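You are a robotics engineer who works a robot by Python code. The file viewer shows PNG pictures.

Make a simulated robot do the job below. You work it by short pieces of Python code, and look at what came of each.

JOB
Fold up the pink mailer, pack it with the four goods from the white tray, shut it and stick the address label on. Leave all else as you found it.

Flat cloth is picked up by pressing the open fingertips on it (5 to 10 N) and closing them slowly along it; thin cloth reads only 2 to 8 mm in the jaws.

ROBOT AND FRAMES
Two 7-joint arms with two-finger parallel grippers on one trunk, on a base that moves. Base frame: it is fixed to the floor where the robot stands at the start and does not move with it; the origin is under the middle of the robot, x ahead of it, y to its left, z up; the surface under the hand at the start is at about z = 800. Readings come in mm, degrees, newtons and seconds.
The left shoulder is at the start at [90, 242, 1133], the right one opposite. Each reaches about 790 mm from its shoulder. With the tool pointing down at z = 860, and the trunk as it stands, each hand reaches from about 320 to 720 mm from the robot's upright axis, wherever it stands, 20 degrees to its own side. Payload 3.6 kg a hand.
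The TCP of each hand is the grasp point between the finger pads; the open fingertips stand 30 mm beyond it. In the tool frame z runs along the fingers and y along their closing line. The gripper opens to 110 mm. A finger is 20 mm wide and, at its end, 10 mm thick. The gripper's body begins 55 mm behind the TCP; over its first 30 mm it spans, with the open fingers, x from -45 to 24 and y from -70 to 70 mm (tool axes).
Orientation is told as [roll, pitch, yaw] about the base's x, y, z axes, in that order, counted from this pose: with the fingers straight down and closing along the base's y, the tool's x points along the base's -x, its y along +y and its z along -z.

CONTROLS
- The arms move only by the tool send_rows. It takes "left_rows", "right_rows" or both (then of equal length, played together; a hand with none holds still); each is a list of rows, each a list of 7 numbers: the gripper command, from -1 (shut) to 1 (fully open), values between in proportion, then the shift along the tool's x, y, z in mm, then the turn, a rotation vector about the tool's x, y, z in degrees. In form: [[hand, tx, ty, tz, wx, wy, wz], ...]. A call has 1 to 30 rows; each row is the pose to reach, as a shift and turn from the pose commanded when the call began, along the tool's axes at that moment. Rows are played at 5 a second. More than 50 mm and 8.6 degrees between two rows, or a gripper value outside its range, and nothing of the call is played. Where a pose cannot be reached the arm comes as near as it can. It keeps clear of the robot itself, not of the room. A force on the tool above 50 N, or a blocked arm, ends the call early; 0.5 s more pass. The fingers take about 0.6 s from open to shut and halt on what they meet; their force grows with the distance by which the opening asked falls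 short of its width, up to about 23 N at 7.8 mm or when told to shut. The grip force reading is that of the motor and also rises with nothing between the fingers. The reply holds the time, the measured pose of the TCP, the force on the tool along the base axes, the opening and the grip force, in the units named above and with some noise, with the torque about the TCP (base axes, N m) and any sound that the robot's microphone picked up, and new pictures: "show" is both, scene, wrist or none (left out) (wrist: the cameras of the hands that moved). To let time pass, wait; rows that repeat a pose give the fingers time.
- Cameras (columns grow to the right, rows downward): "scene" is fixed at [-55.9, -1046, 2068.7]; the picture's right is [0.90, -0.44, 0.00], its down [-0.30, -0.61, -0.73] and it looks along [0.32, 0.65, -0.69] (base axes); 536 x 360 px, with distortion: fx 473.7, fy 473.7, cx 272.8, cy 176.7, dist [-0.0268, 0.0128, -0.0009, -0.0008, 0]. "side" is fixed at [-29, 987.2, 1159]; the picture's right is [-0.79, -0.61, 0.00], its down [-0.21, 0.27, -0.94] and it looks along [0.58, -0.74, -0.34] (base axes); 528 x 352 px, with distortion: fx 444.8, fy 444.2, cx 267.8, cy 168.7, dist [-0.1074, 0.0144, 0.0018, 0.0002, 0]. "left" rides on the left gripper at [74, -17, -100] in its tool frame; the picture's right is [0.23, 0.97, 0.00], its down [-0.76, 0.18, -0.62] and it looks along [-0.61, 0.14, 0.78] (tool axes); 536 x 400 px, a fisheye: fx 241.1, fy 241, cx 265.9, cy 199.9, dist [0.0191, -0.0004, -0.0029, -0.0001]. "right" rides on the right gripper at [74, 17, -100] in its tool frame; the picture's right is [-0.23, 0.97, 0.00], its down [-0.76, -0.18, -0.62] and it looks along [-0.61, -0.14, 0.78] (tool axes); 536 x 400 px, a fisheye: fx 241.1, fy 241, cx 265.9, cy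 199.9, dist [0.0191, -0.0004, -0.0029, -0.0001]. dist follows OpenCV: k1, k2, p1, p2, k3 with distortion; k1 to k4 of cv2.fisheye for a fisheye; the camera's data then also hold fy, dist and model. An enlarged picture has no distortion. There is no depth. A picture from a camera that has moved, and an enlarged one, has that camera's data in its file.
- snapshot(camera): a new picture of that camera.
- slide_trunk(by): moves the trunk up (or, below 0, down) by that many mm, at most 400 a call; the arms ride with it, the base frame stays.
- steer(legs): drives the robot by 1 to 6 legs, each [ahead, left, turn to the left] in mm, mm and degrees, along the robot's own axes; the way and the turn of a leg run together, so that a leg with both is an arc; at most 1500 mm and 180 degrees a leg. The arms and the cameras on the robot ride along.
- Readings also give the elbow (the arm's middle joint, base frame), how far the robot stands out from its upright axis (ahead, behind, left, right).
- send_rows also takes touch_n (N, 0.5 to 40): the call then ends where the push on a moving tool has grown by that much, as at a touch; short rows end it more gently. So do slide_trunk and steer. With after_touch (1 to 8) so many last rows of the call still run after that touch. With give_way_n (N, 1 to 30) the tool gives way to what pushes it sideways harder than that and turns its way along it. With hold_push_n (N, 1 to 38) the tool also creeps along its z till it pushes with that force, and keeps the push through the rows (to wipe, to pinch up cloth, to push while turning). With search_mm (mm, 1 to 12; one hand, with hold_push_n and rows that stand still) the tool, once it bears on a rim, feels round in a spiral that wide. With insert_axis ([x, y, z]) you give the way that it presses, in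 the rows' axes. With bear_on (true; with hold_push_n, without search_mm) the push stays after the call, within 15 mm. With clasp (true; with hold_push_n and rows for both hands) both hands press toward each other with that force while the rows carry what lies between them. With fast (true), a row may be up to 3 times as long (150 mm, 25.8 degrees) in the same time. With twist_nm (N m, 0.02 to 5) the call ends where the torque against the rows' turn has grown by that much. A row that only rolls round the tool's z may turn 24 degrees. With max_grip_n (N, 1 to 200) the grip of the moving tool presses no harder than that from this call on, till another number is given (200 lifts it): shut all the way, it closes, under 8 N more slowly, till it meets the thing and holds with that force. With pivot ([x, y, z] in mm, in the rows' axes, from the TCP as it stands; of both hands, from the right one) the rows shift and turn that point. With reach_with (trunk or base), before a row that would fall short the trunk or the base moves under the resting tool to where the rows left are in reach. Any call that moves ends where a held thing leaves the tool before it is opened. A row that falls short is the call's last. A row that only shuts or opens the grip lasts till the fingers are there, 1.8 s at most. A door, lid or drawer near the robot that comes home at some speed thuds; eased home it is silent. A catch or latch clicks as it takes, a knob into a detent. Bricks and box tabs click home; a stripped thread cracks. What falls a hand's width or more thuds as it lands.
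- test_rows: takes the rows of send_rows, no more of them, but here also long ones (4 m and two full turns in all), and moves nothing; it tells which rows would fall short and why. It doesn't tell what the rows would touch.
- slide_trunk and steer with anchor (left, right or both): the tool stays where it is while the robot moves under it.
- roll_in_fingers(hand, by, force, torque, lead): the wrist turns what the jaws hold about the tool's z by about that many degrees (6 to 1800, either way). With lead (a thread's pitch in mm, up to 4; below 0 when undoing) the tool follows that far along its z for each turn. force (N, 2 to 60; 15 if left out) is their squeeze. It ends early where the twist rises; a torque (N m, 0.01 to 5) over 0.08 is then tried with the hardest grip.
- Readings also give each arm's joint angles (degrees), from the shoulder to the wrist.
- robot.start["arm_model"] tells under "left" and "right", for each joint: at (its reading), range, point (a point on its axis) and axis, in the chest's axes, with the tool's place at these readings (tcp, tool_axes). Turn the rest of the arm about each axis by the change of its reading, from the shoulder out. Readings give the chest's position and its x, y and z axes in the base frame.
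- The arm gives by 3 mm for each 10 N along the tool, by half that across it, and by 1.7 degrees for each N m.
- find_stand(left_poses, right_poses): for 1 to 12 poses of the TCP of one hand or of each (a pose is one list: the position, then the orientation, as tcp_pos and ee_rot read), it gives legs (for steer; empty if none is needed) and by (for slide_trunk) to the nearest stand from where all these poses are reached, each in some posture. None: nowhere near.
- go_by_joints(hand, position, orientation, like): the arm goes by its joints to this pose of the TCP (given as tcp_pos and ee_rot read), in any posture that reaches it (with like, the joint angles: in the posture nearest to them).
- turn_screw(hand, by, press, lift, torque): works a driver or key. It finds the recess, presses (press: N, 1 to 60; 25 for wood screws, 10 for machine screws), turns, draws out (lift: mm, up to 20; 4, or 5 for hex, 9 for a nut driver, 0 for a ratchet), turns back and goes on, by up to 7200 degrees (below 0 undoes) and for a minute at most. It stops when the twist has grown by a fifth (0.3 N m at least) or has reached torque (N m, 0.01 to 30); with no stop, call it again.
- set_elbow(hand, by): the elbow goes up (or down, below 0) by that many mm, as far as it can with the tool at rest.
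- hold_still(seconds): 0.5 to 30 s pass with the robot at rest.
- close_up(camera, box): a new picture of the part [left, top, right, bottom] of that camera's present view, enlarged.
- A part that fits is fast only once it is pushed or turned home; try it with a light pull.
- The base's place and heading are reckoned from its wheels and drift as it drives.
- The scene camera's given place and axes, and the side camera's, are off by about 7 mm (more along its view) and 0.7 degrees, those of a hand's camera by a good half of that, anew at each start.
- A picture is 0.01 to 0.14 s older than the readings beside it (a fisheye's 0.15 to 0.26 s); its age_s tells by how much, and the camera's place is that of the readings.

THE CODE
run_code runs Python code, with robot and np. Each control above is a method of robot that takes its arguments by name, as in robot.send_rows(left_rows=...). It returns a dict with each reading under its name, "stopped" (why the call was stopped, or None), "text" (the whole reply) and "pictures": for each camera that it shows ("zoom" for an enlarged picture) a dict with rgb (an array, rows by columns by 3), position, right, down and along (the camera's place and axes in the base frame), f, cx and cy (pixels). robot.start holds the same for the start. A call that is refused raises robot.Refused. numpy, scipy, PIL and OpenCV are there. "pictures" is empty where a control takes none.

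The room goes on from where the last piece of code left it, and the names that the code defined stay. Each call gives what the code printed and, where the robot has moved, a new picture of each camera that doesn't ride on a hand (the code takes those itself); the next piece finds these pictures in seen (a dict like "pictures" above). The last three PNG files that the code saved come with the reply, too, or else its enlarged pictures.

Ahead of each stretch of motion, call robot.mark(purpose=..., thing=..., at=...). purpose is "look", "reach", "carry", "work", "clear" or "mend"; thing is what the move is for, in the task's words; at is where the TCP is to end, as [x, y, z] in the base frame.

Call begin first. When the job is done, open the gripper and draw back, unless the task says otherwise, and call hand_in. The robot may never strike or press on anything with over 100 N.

Request:
begin()

```text
The code runs in /workdir/runs/start0.
clock: 0.0
left_tcp_pos: [357.8, 209.5, 1021.3]
left_ee_rot: [0.4, 0.1, 0.1]
left_ft_force: [0.5, 0.2, -0.2]
left_ft_torque: [0.01, -0.01, -0.03]
left_opening: 109.9
left_grasp_force: 0.0
left_joint angles: [111.5, 57.6, -80.4, 140.9, 147.6, -120.2, 125.8]
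left_elbow: [274.9, 490.0, 1173.0]
right_tcp_pos: [389.8, -142.7, 1018.3]
right_ee_rot: [-0.2, -0.1, -0.1]
right_ft_force: [-0.4, -0.2, 0.3]
right_ft_torque: [-0.03, 0.02, -0.02]
right_opening: 110.0
right_grasp_force: 0.0
right_joint angles: [123.7, 41.9, -96.2, 131.3, -105.6, 104.0, -124.7]
right_elbow: [324.6, -429.6, 1227.1]
trunk travel left (down, up): [-250.0, 513.0]
robot x, y, heading: [-2.9, 3.6, 0.0]
stands out: [448.0, 270.0, 555.0, 493.0]
chest position: [96.6, -0.8, 1136.5]
chest axes: [[0.9761, 0.0, -0.2172], [0.0, 1.0, 0.0], [0.2172, 0.0, 0.9761]]
at 0 s; pictures: scene, side
```

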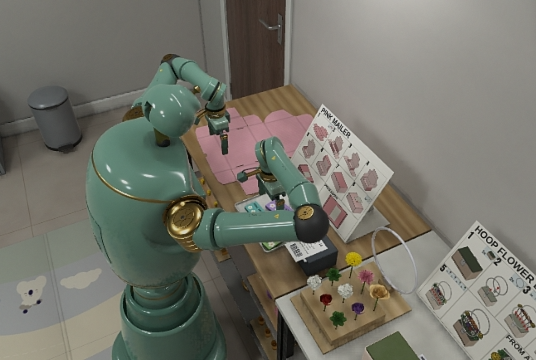

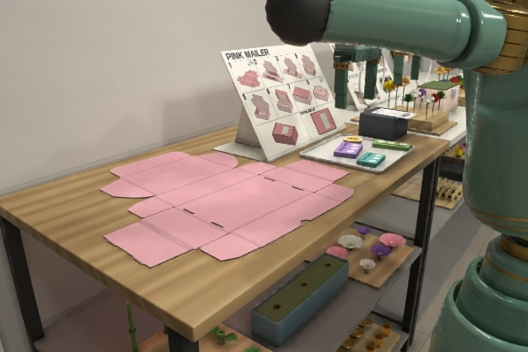

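```python
from PIL import Image
import cv2
print(robot.start.keys())
print(robot.start['pictures'].keys())
def save(p,name,s=1):
    im=Image.fromarray(p['rgb'])
    if s!=1: im=im.resize((int(im.width*s),int(im.height*s)),Image.LANCZOS)
    im.save(name)
r=robot.close_up(camera='side',box=[215,35,355,165]); print(r['text']); z=r['pictures']['zoom']; print(z['rgb'].shape); save(z,'a.png')
r=robot.snapshot(camera='left'); L0=r['pictures']['left']; save(L0,'b.png',2)
r=robot.snapshot(camera='right'); R0=r['pictures']['right']; save(R0,'c.png',2)
print({k:v for k,v in L0.items() if k!='rgb'})
```

```text
dict_keys(['stopped', 'text', 'clock', 'left_tcp_pos', 'left_ee_rot', 'left_ft_force', 'left_ft_torque', 'left_opening', 'left_grasp_force', 'left_joint angles', 'left_elbow', 'right_tcp_pos', 'right_ee_rot', 'right_ft_force', 'right_ft_torque', 'right_opening', 'right_grasp_force', 'right_joint angles', 'right_elbow', 'trunk travel left (down, up)', 'robot x, y, heading', 'stands out', 'chest position', 'chest axes', 'pictures', 'arm_model'])
dict_keys(['scene', 'right', 'left', 'side'])
2.68 times; it has an f, cx and cy of its own
(354, 528, 3)
{'position': array([ 283.9,  192.9, 1119.9]), 'right': array([-0.2283,  0.9736,  0.0062]), 'down': array([0.763 , 0.1749, 0.6223]), 'along': array([ 0.6047,  0.1468, -0.7828]), 'f': 241.1, 'cx': 265.9, 'cy': 199.9, 'fy': 241.0, 'dist': array([ 0.0191, -0.0004, -0.0029, -0.0001]), 'model': 'fisheye', 'age_s': 0.172}
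at 0 s; pictures: a.png, b.png, c.png
```

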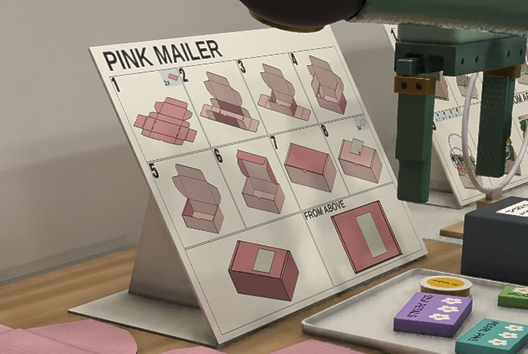

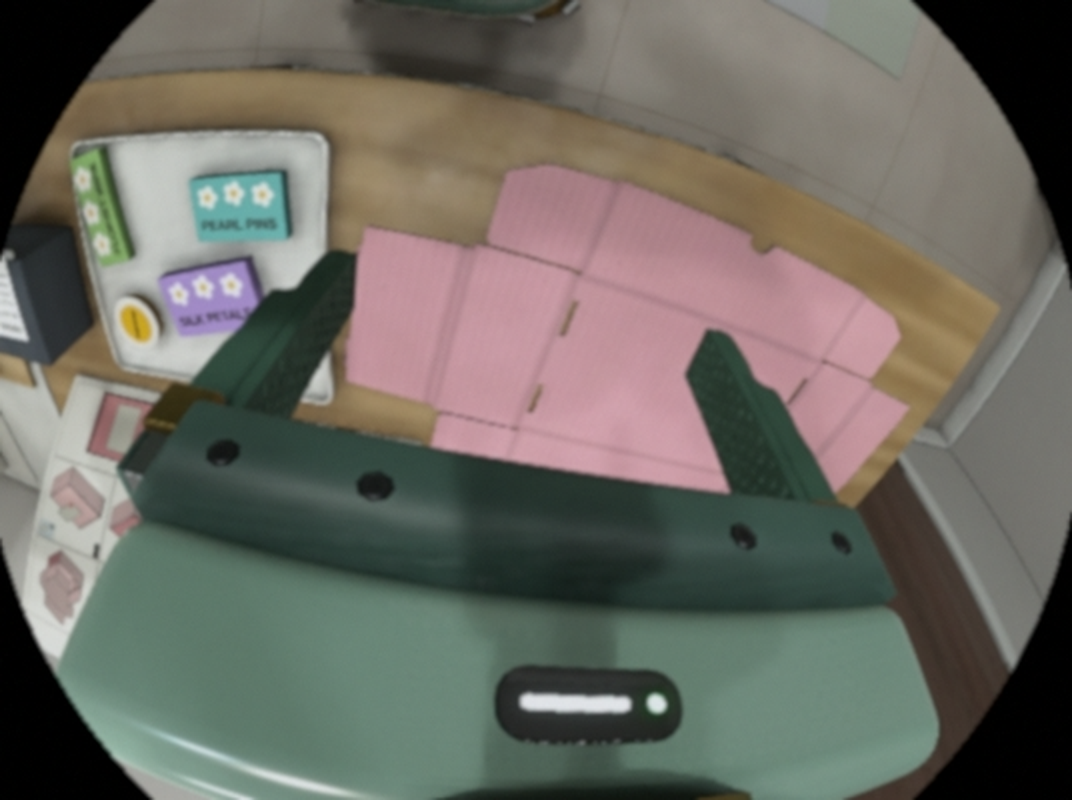

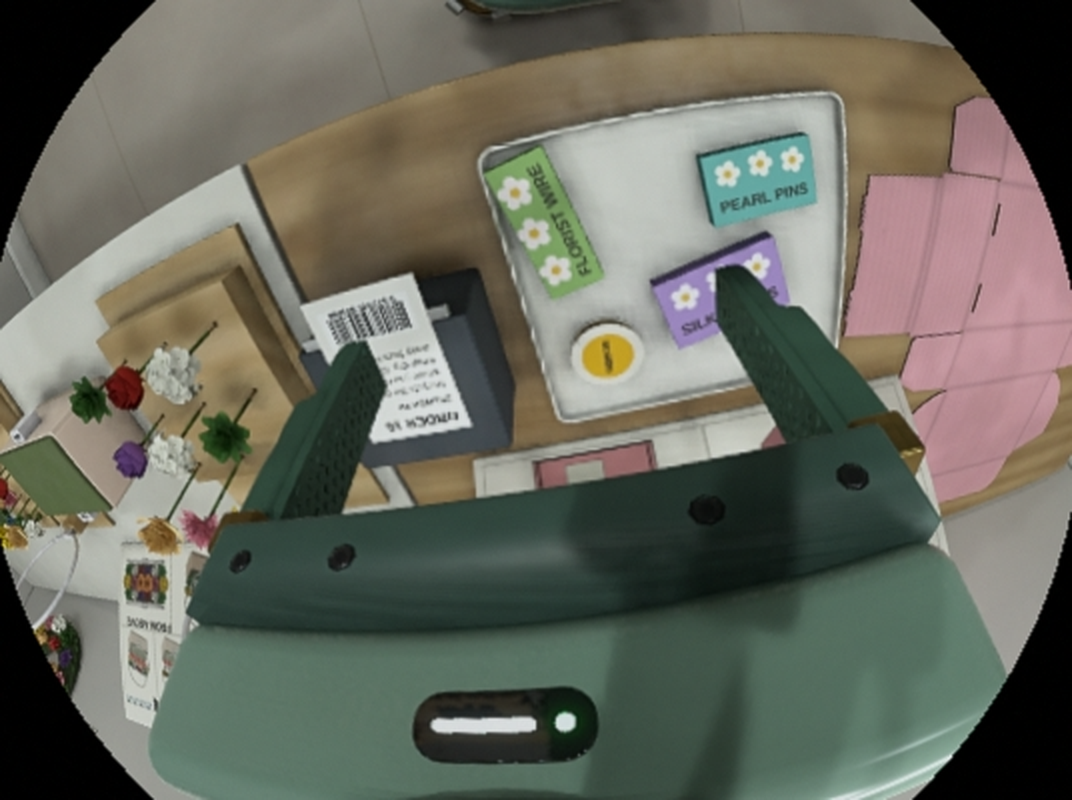

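```python
def zoom(cam,box,name=None,s=2):
    z=robot.close_up(camera=cam,box=box)['pictures']['zoom']
    if name: save(z,name,s)
    return z
za=zoom('side',[238,52,282,92],'a.png')
zb=zoom('side',[272,48,316,84],'b.png')
zc=zoom('side',[250,80,325,120],'c.png')
```

```text
at 0 s; pictures: a.png, b.png, c.png
```

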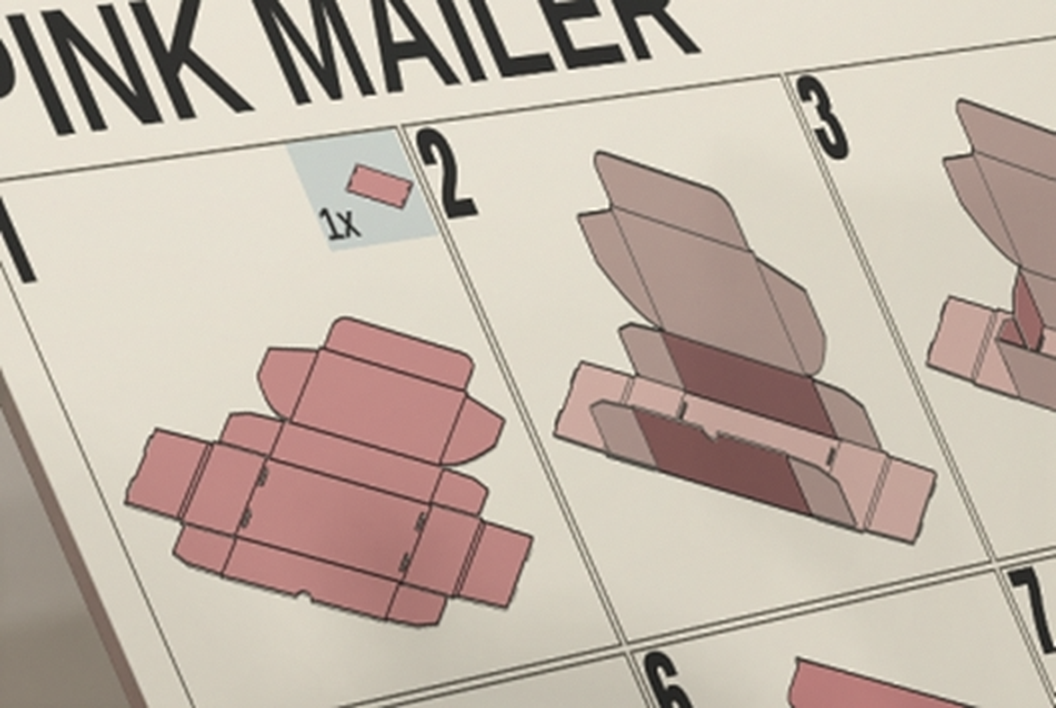

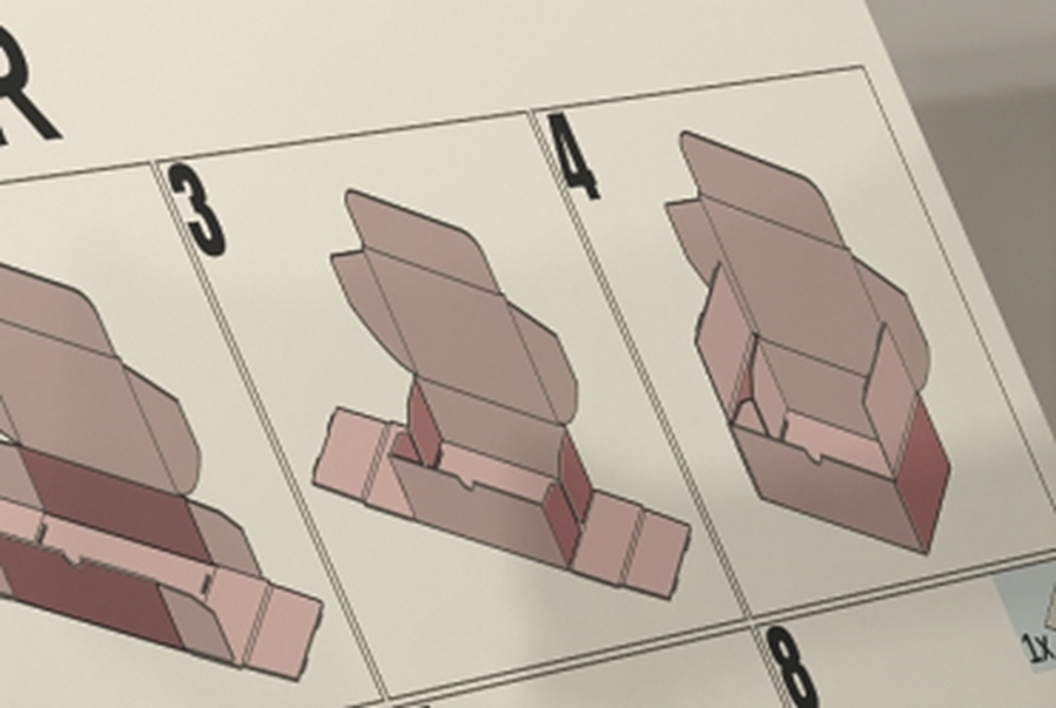

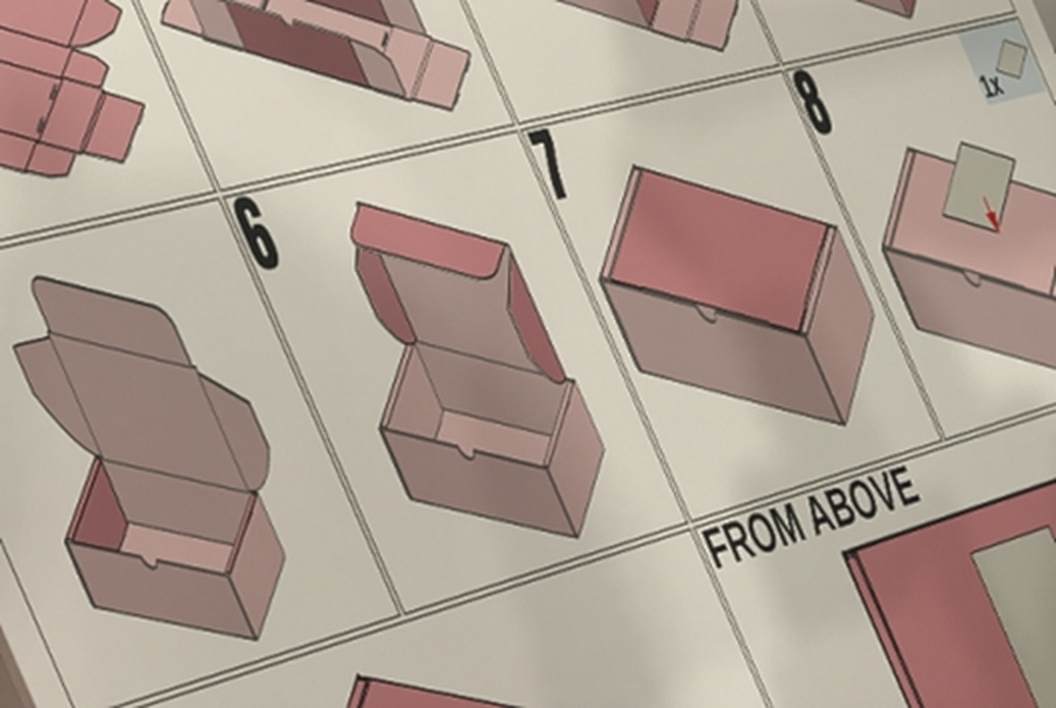

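```python
za=zoom('scene',[285,100,400,245],'a.png')
zb=zoom('scene',[185,90,325,205],'b.png')
zc=zoom('side',[90,135,370,280],'c.png')
```

```text
at 0 s; pictures: a.png, b.png, c.png
```

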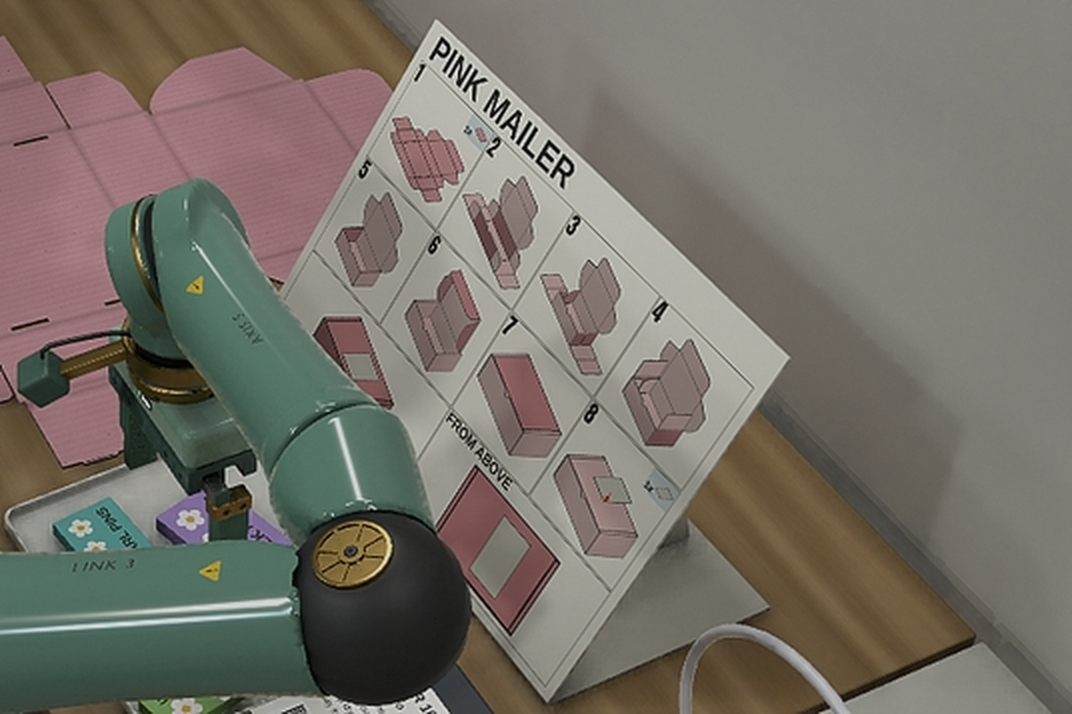

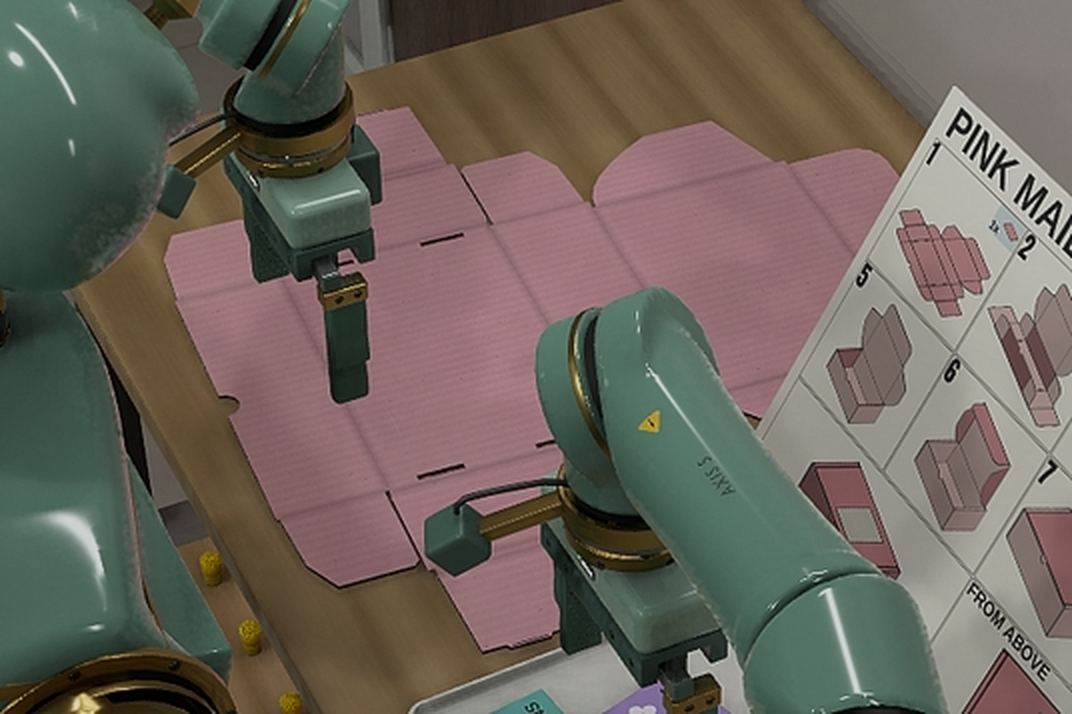

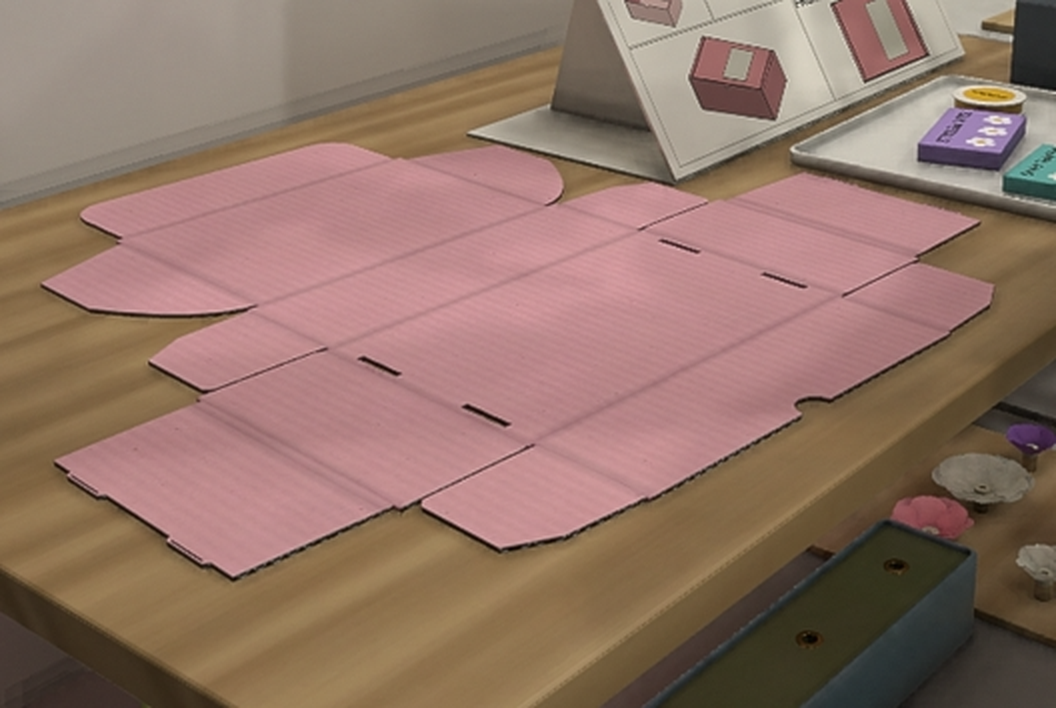

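```python
def proj(p,X):
    X=np.asarray(X,float); sh=X.shape[:-1]; X=X.reshape(-1,3)
    d=X-np.asarray(p['position'])
    R=np.array([p['right'],p['down'],p['along']],float)
    c=d@R.T
    fx=p['f']; fy=p.get('fy',fx); dist=p.get('dist',None); model=p.get('model',None)
    if model=='fisheye':
        r=np.hypot(c[:,0],c[:,1]); th=np.arctan2(r,c[:,2])
        k=dist; td=th*(1+k[0]*th**2+k[1]*th**4+k[2]*th**6+k[3]*th**8)
        s=td/np.maximum(r,1e-9); u=c[:,0]*s; v=c[:,1]*s
    else:
        x=c[:,0]/c[:,2]; y=c[:,1]/c[:,2]
        if dist is not None and len(dist)>=4:
            k1,k2,p1,p2=dist[:4]; r2=x*x+y*y; f=1+k1*r2+k2*r2*r2
            u=x*f+2*p1*x*y+p2*(r2+2*x*x); v=y*f+p1*(r2+2*y*y)+2*p2*x*y
        else: u,v=x,y
    return np.stack([u*fx+p['cx'],v*fy+p['cy']],-1).reshape(sh+(2,))
def ray(p,uv):
    fx=p['f']; fy=p.get('fy',fx); dist=p.get('dist',None); model=p.get('model',None)
    u=(uv[0]-p['cx'])/fx; v=(uv[1]-p['cy'])/fy
    if model=='fisheye':
        td=np.hypot(u,v); th=td; k=dist
        for i in range(20): th=td/(1+k[0]*th**2+k[1]*th**4+k[2]*th**6+k[3]*th**8)
        c=np.array([u/max(td,1e-9)*np.sin(th),v/max(td,1e-9)*np.sin(th),np.cos(th)])
    else:
        x,y=u,v
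        if dist is not None and len(dist)>=4:
            k1,k2,p1,p2=dist[:4]
            for i in range(20):
                r2=x*x+y*y; f=1+k1*r2+k2*r2*r2
                x=(u-2*p1*x*y-p2*(r2+2*x*x))/f; y=(v-p1*(r2+2*y*y)-2*p2*x*y)/f
        c=np.array([x,y,1.]); c/=np.linalg.norm(c)
    R=np.array([p['right'],p['down'],p['along']],float)
    return np.asarray(p['position'],float),c@R
def hit(p,uv,z):
    o,d=ray(p,uv); return o+d*(z-o[2])/d[2]
def tri(*obs):
    A=np.zeros((3,3)); b=np.zeros(3); rs=[]
    for p,uv in obs:
        o,d=ray(p,uv); M=np.eye(3)-np.outer(d,d); A+=M; b+=M@o; rs.append((o,M))
    X=np.linalg.solve(A,b)
    return X,[round(float(np.linalg.norm(M@(X-o))),1) for o,M in rs]
def ortho(p,z,x0,x1,y0,y1,s=2,name=None,grid=50):
    # image up = +x, image left=+y
    xs=x1-np.arange(int((x1-x0)*s))/s; ys=y1-np.arange(int((y1-y0)*s))/s
    X=np.stack(list(np.meshgrid(xs,ys,indexing='ij'))+[np.full((len(xs),len(ys)),z)],-1)
    uv=proj(p,X).astype(np.float32)
    im=cv2.remap(p['rgb'],uv[...,0],uv[...,1],cv2.INTER_CUBIC)
    im=np.ascontiguousarray(im)
    if grid:
        for x in np.arange(np.ceil(x0/grid)*grid,x1,grid):
            r=int((x1-x)*s); cv2.line(im,(0,r),(12,r),(255,255,0),1); cv2.putText(im,str(int(x)),(14,r+4),0,0.4,(255,255,0),1)
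            for y in np.arange(np.ceil(y0/grid)*grid,y1,grid):
                c=int((y1-y)*s); cv2.drawMarker(im,(c,r),(0,0,255),cv2.MARKER_CROSS,7,1)
        for y in np.arange(np.ceil(y0/grid)*grid,y1,grid):
            c=int((y1-y)*s); cv2.putText(im,str(int(y)),(c-12,12),0,0.4,(255,255,0),1)
    if name: Image.fromarray(im).save(name)
    return im
S0=zc; C0=zb
ortho(S0,802,230,800,-80,620,1.6,'a.png')
ortho(C0,802,230,800,-80,620,1.6,'b.png')
ortho(L0,802,230,800,-80,620,1.6,'c.png');
```

```text
at 0 s; pictures: a.png, b.png, c.png
```

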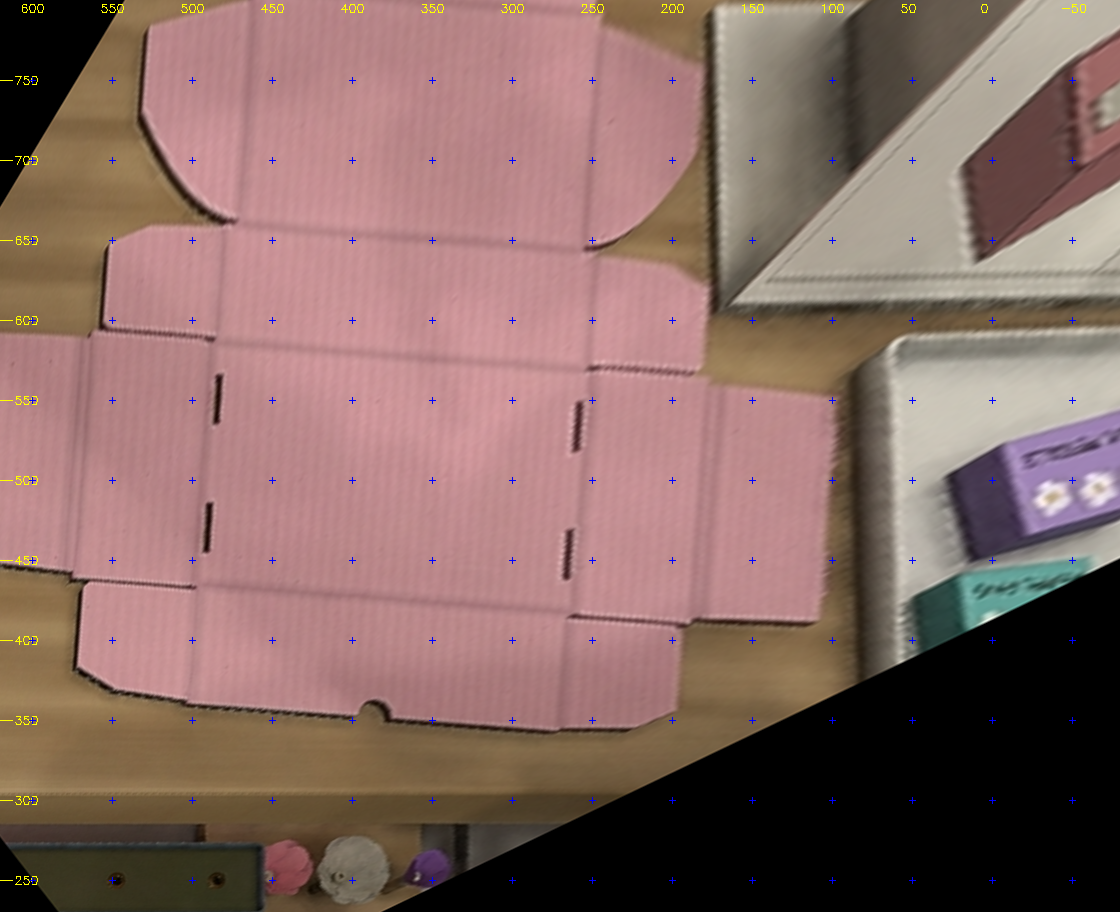

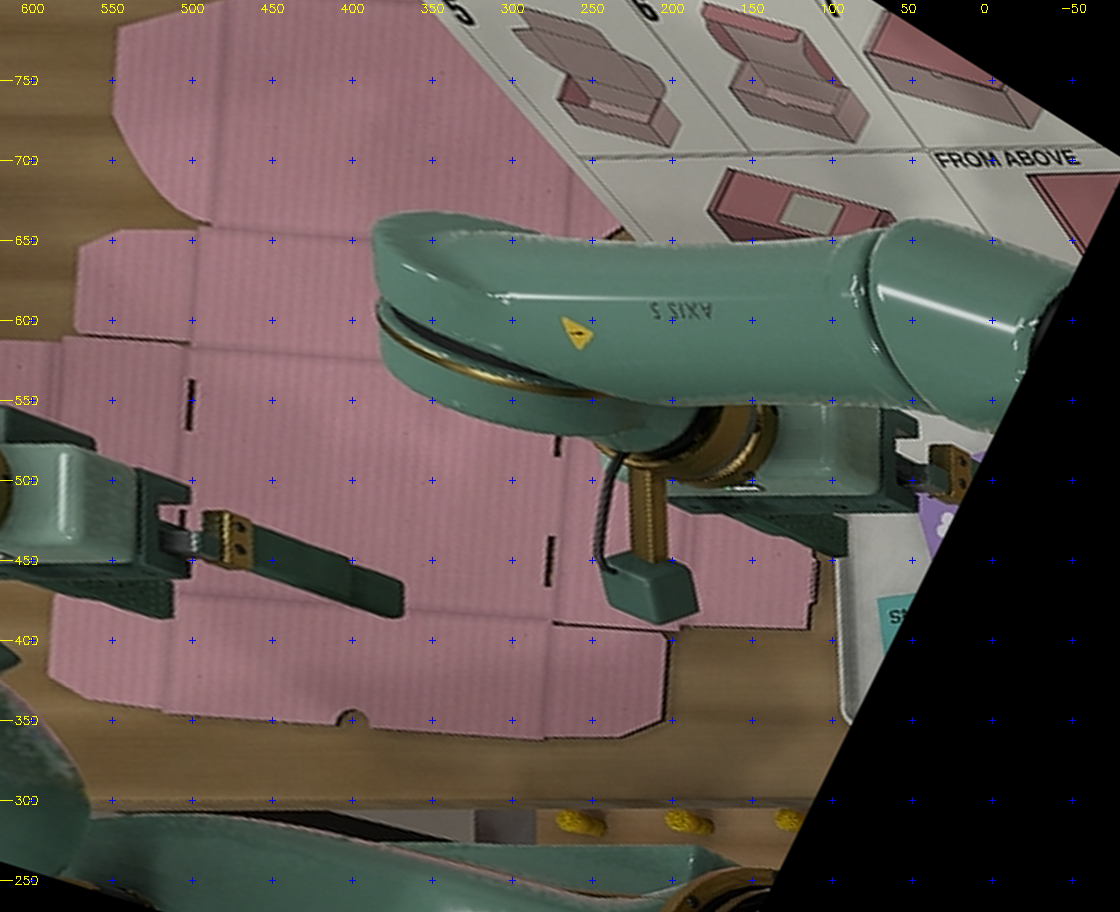

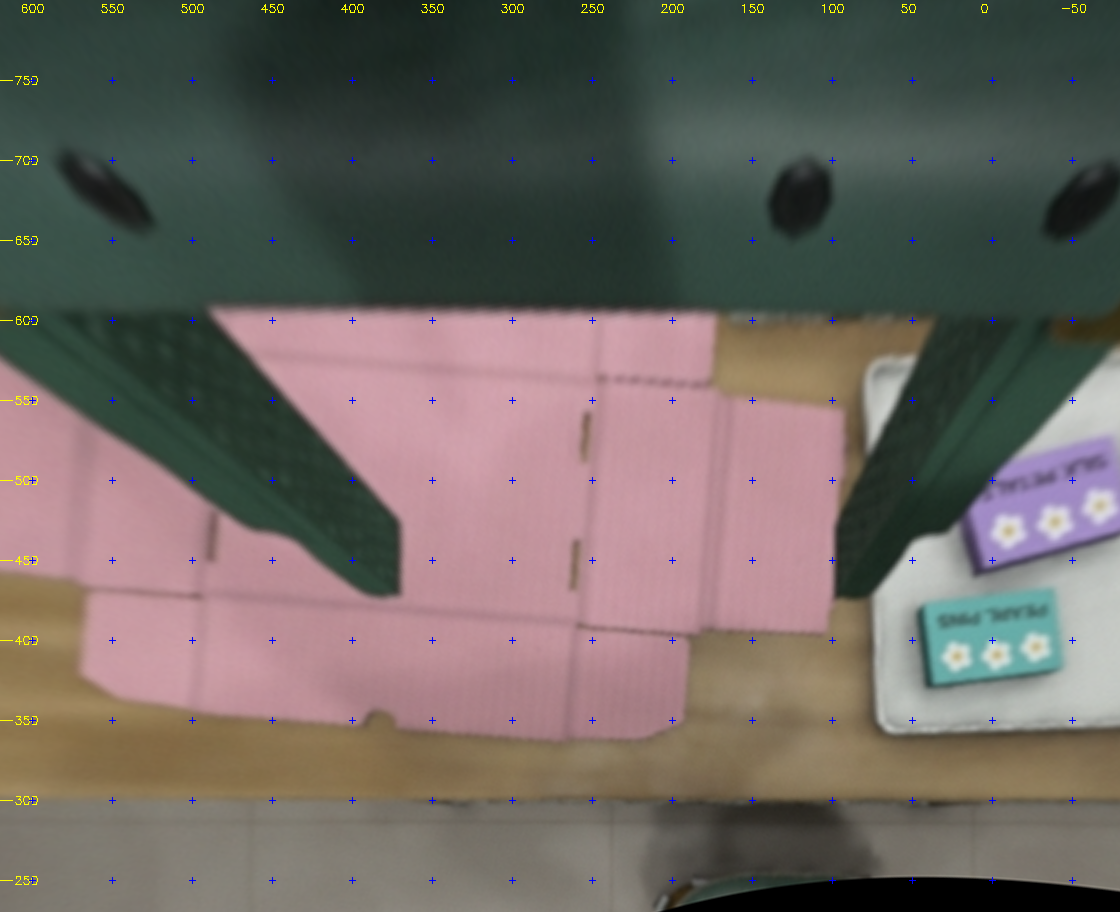

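```python
za=zoom('side',[98,215,178,272],'a.png')
zb=zoom('side',[320,30,420,130],'b.png')
zc=zoom('side',[290,95,430,190],'c.png')
import json
for h in ['left','right']:
    print(h, robot.start['arm_model'][h])
```

```text
left {'at': [111.49, 57.56, -80.36, 140.89, 147.56, -120.18, 125.83], 'range': [[-66.0, 170.0], [-23.0, 147.0], [-147.0, 147.0], [2.0, 144.0], [-164.0, 164.0], [-164.0, 164.0], [-172.0, 172.0]], 'point': [[-4.1, 173.6, -4.9], [-4.1, 241.7, -4.9], [42.2, 320.7, 14.5], [170.8, 489.6, 73.7], [201.3, 402.0, 101.1], [212.9, 208.5, 128.4], [225.9, 208.8, 75.0]], 'axis': [[0.0, -1.0, 0.0], [-0.3864, 0.0, 0.9223], [-0.4947, -0.844, -0.2073], [0.5113, -0.0898, -0.8547], [-0.0595, 0.9884, -0.1394], [-0.8017, 0.5033, 0.3225], [-0.2364, -0.0054, 0.9716]], 'slides': [False, False, False, False, False, False, False], 'tcp': [257.8, 209.5, -56.2], 'tool_axes': [[-0.9717, -0.0012, -0.2364], [-0.0025, 1.0, 0.005], [0.2364, 0.0054, -0.9716]]}
right {'at': [123.73, 41.94, -96.22, 131.33, -105.61, 103.97, -124.68], 'range': [[-66.0, 170.0], [-23.0, 147.0], [-147.0, 147.0], [2.0, 144.0], [-164.0, 164.0], [-164.0, 164.0], [-172.0, 172.0]], 'point': [[-4.1, -173.7, -4.9], [-4.1, -241.8, -4.9], [53.0, -304.3, 35.0], [203.8, -428.7, 136.6], [233.7, -337.2, 145.9], [244.1, -142.1, 133.7], [257.3, -142.3, 80.3]], 'axis': [[0.0, -1.0, 0.0], [0.5732, 0.0, -0.8194], [0.6096, -0.6683, 0.4263], [-0.5105, 0.0805, 0.8561], [0.0528, 0.9967, -0.0622], [-0.5704, 0.491, -0.6585], [0.2404, -0.0039, -0.9707]], 'slides': [False, False, False, False, False, False, False], 'tcp': [289.7, -142.8, -50.8], 'tool_axes': [[-0.9707, 0.0004, -0.2404], [0.0013, 1.0, -0.0037], [0.2404, -0.0039, -0.9707]]}
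at 0 s; pictures: a.png, b.png, c.png
```

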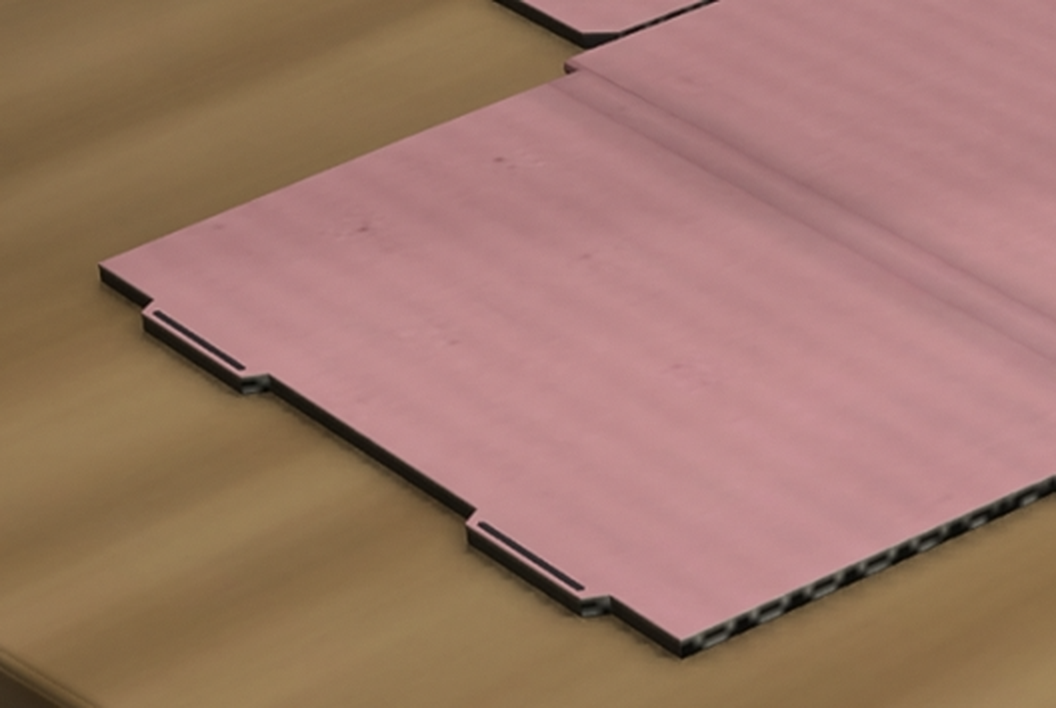

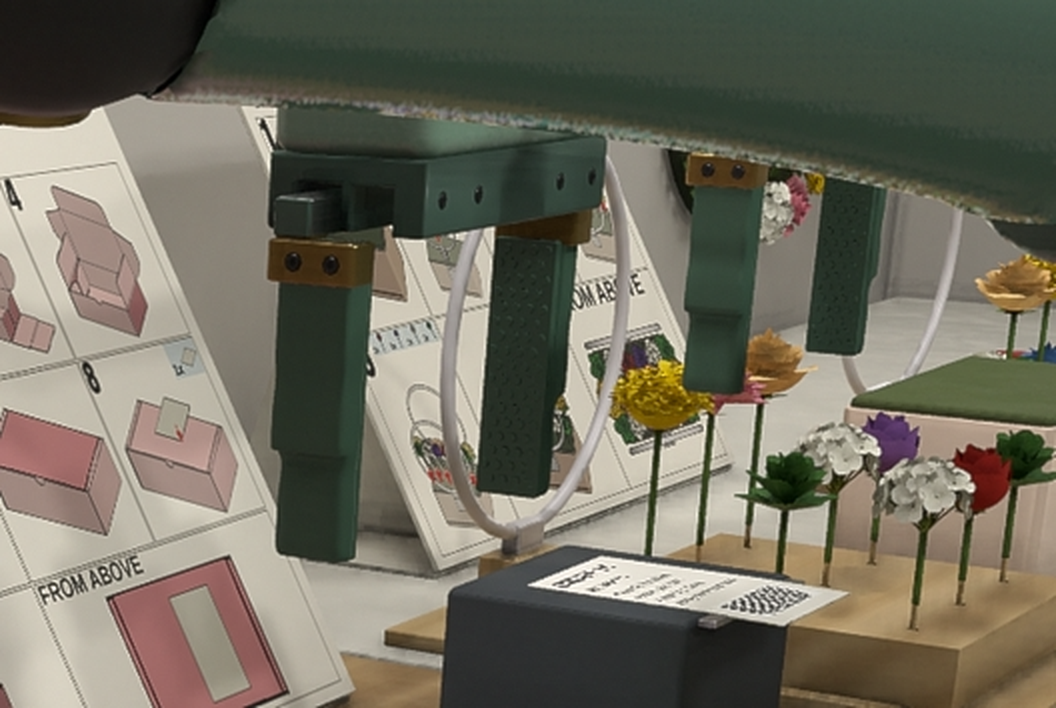

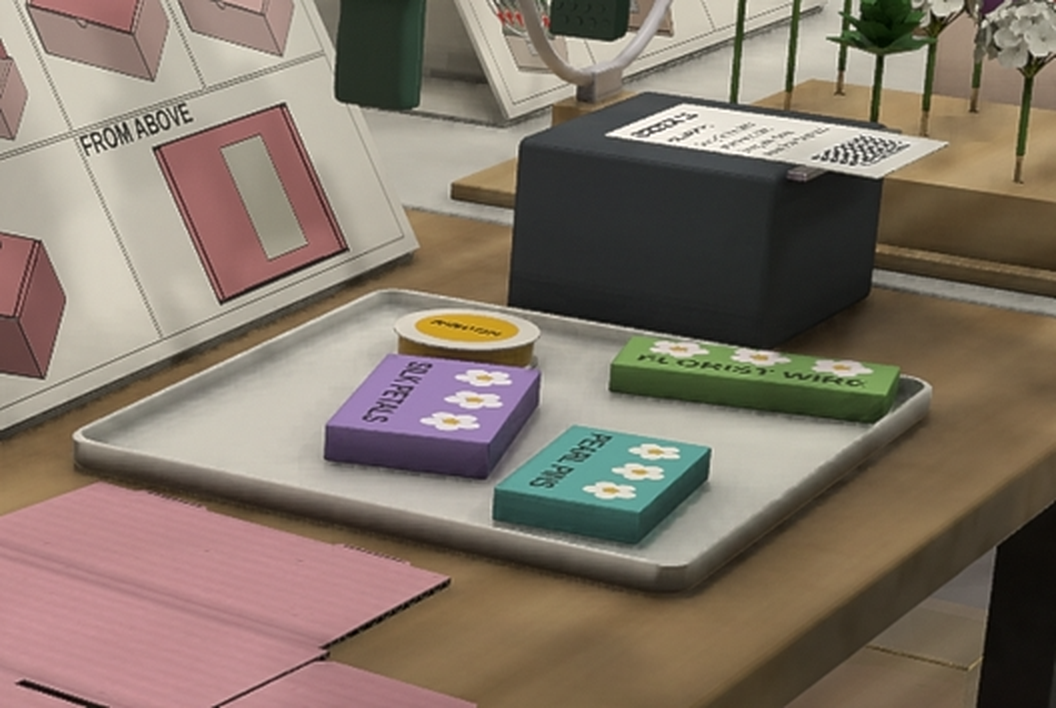

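```python
def tiles(cam,box,w=88,h=58):
    out=[]
    nx=int(np.ceil((box[2]-box[0])/(w*0.9))); ny=int(np.ceil((box[3]-box[1])/(h*0.9)))
    for a in np.linspace(box[0],box[2]-w,nx):
        for b in np.linspace(box[1],box[3]-h,ny):
            out.append(robot.close_up(camera=cam,box=[int(a),int(b),int(a)+w,int(b)+h])['pictures']['zoom'])
    return out
def mosaic(ts,X):
    im=np.zeros(X.shape[:2]+(3,),np.uint8); best=np.full(X.shape[:2],0.)
    for p in ts:
        uv=proj(p,X).astype(np.float32); H,W=p['rgb'].shape[:2]
        m=np.minimum(np.minimum(uv[...,0],W-1-uv[...,0]),np.minimum(uv[...,1],H-1-uv[...,1]))
        k=m>best
        im[k]=cv2.remap(p['rgb'],uv[...,0],uv[...,1],cv2.INTER_CUBIC)[k]; best[k]=m[k]
    return im
def boxframe(cx,cy,yaw,z=800):
    c,s=np.cos(np.radians(yaw)),np.sin(np.radians(yaw))
    T=np.eye(4); T[:3,:3]=[[c,-s,0],[s,c,0],[0,0,1]]; T[:3,3]=[cx,cy,z]; return T
def tp(T,P): return np.asarray(P,float)@T[:3,:3].T+T[:3,3]
def orthoB(ts,T,z,x0,x1,y0,y1,s,name=None,grid=20,lines=None):
    xs=x1-np.arange(int((x1-x0)*s))/s; ys=y1-np.arange(int((y1-y0)*s))/s
    X=np.stack(list(np.meshgrid(xs,ys,indexing='ij'))+[np.full((len(xs),len(ys)),float(z))],-1)
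    im=np.ascontiguousarray(mosaic(ts,tp(T,X)))
    if grid:
        for x in np.arange(np.ceil(x0/grid)*grid,x1,grid):
            r=int(round((x1-x)*s)); cv2.putText(im,str(int(x)),(2,r+4),0,0.4,(255,255,0),1)
            for y in np.arange(np.ceil(y0/grid)*grid,y1,grid):
                c=int(round((y1-y)*s)); cv2.drawMarker(im,(c,r),(0,0,255),cv2.MARKER_CROSS,5,1)
        for y in np.arange(np.ceil(y0/grid)*grid,y1,grid):
            c=int((y1-y)*s); cv2.putText(im,str(int(y)),(c-12,12),0,0.4,(255,255,0),1)
    if lines is not None:
        for l in lines:
            pts=np.array([[(y1-p[1])*s,(x1-p[0])*s] for p in l])
            cv2.polylines(im,[np.round(pts*16).astype(np.int32)],False,(0,255,0),1,cv2.LINE_AA,4)
    if name: Image.fromarray(im).save(name)
    return im
St=tiles('side',[95,145,360,272]); Ct=tiles('scene',[190,100,320,205])
TB=boxframe(501,376,-4.4)
orthoB(St,TB,3,-170,380,-290,290,2.2,'a.png');
orthoB(St,TB,3,-170,180,0,290,3.5,'b.png');
orthoB(St,TB,3,130,380,-200,210,3,'c.png');
```

```text
at 0 s; pictures: a.png, b.png, c.png
```

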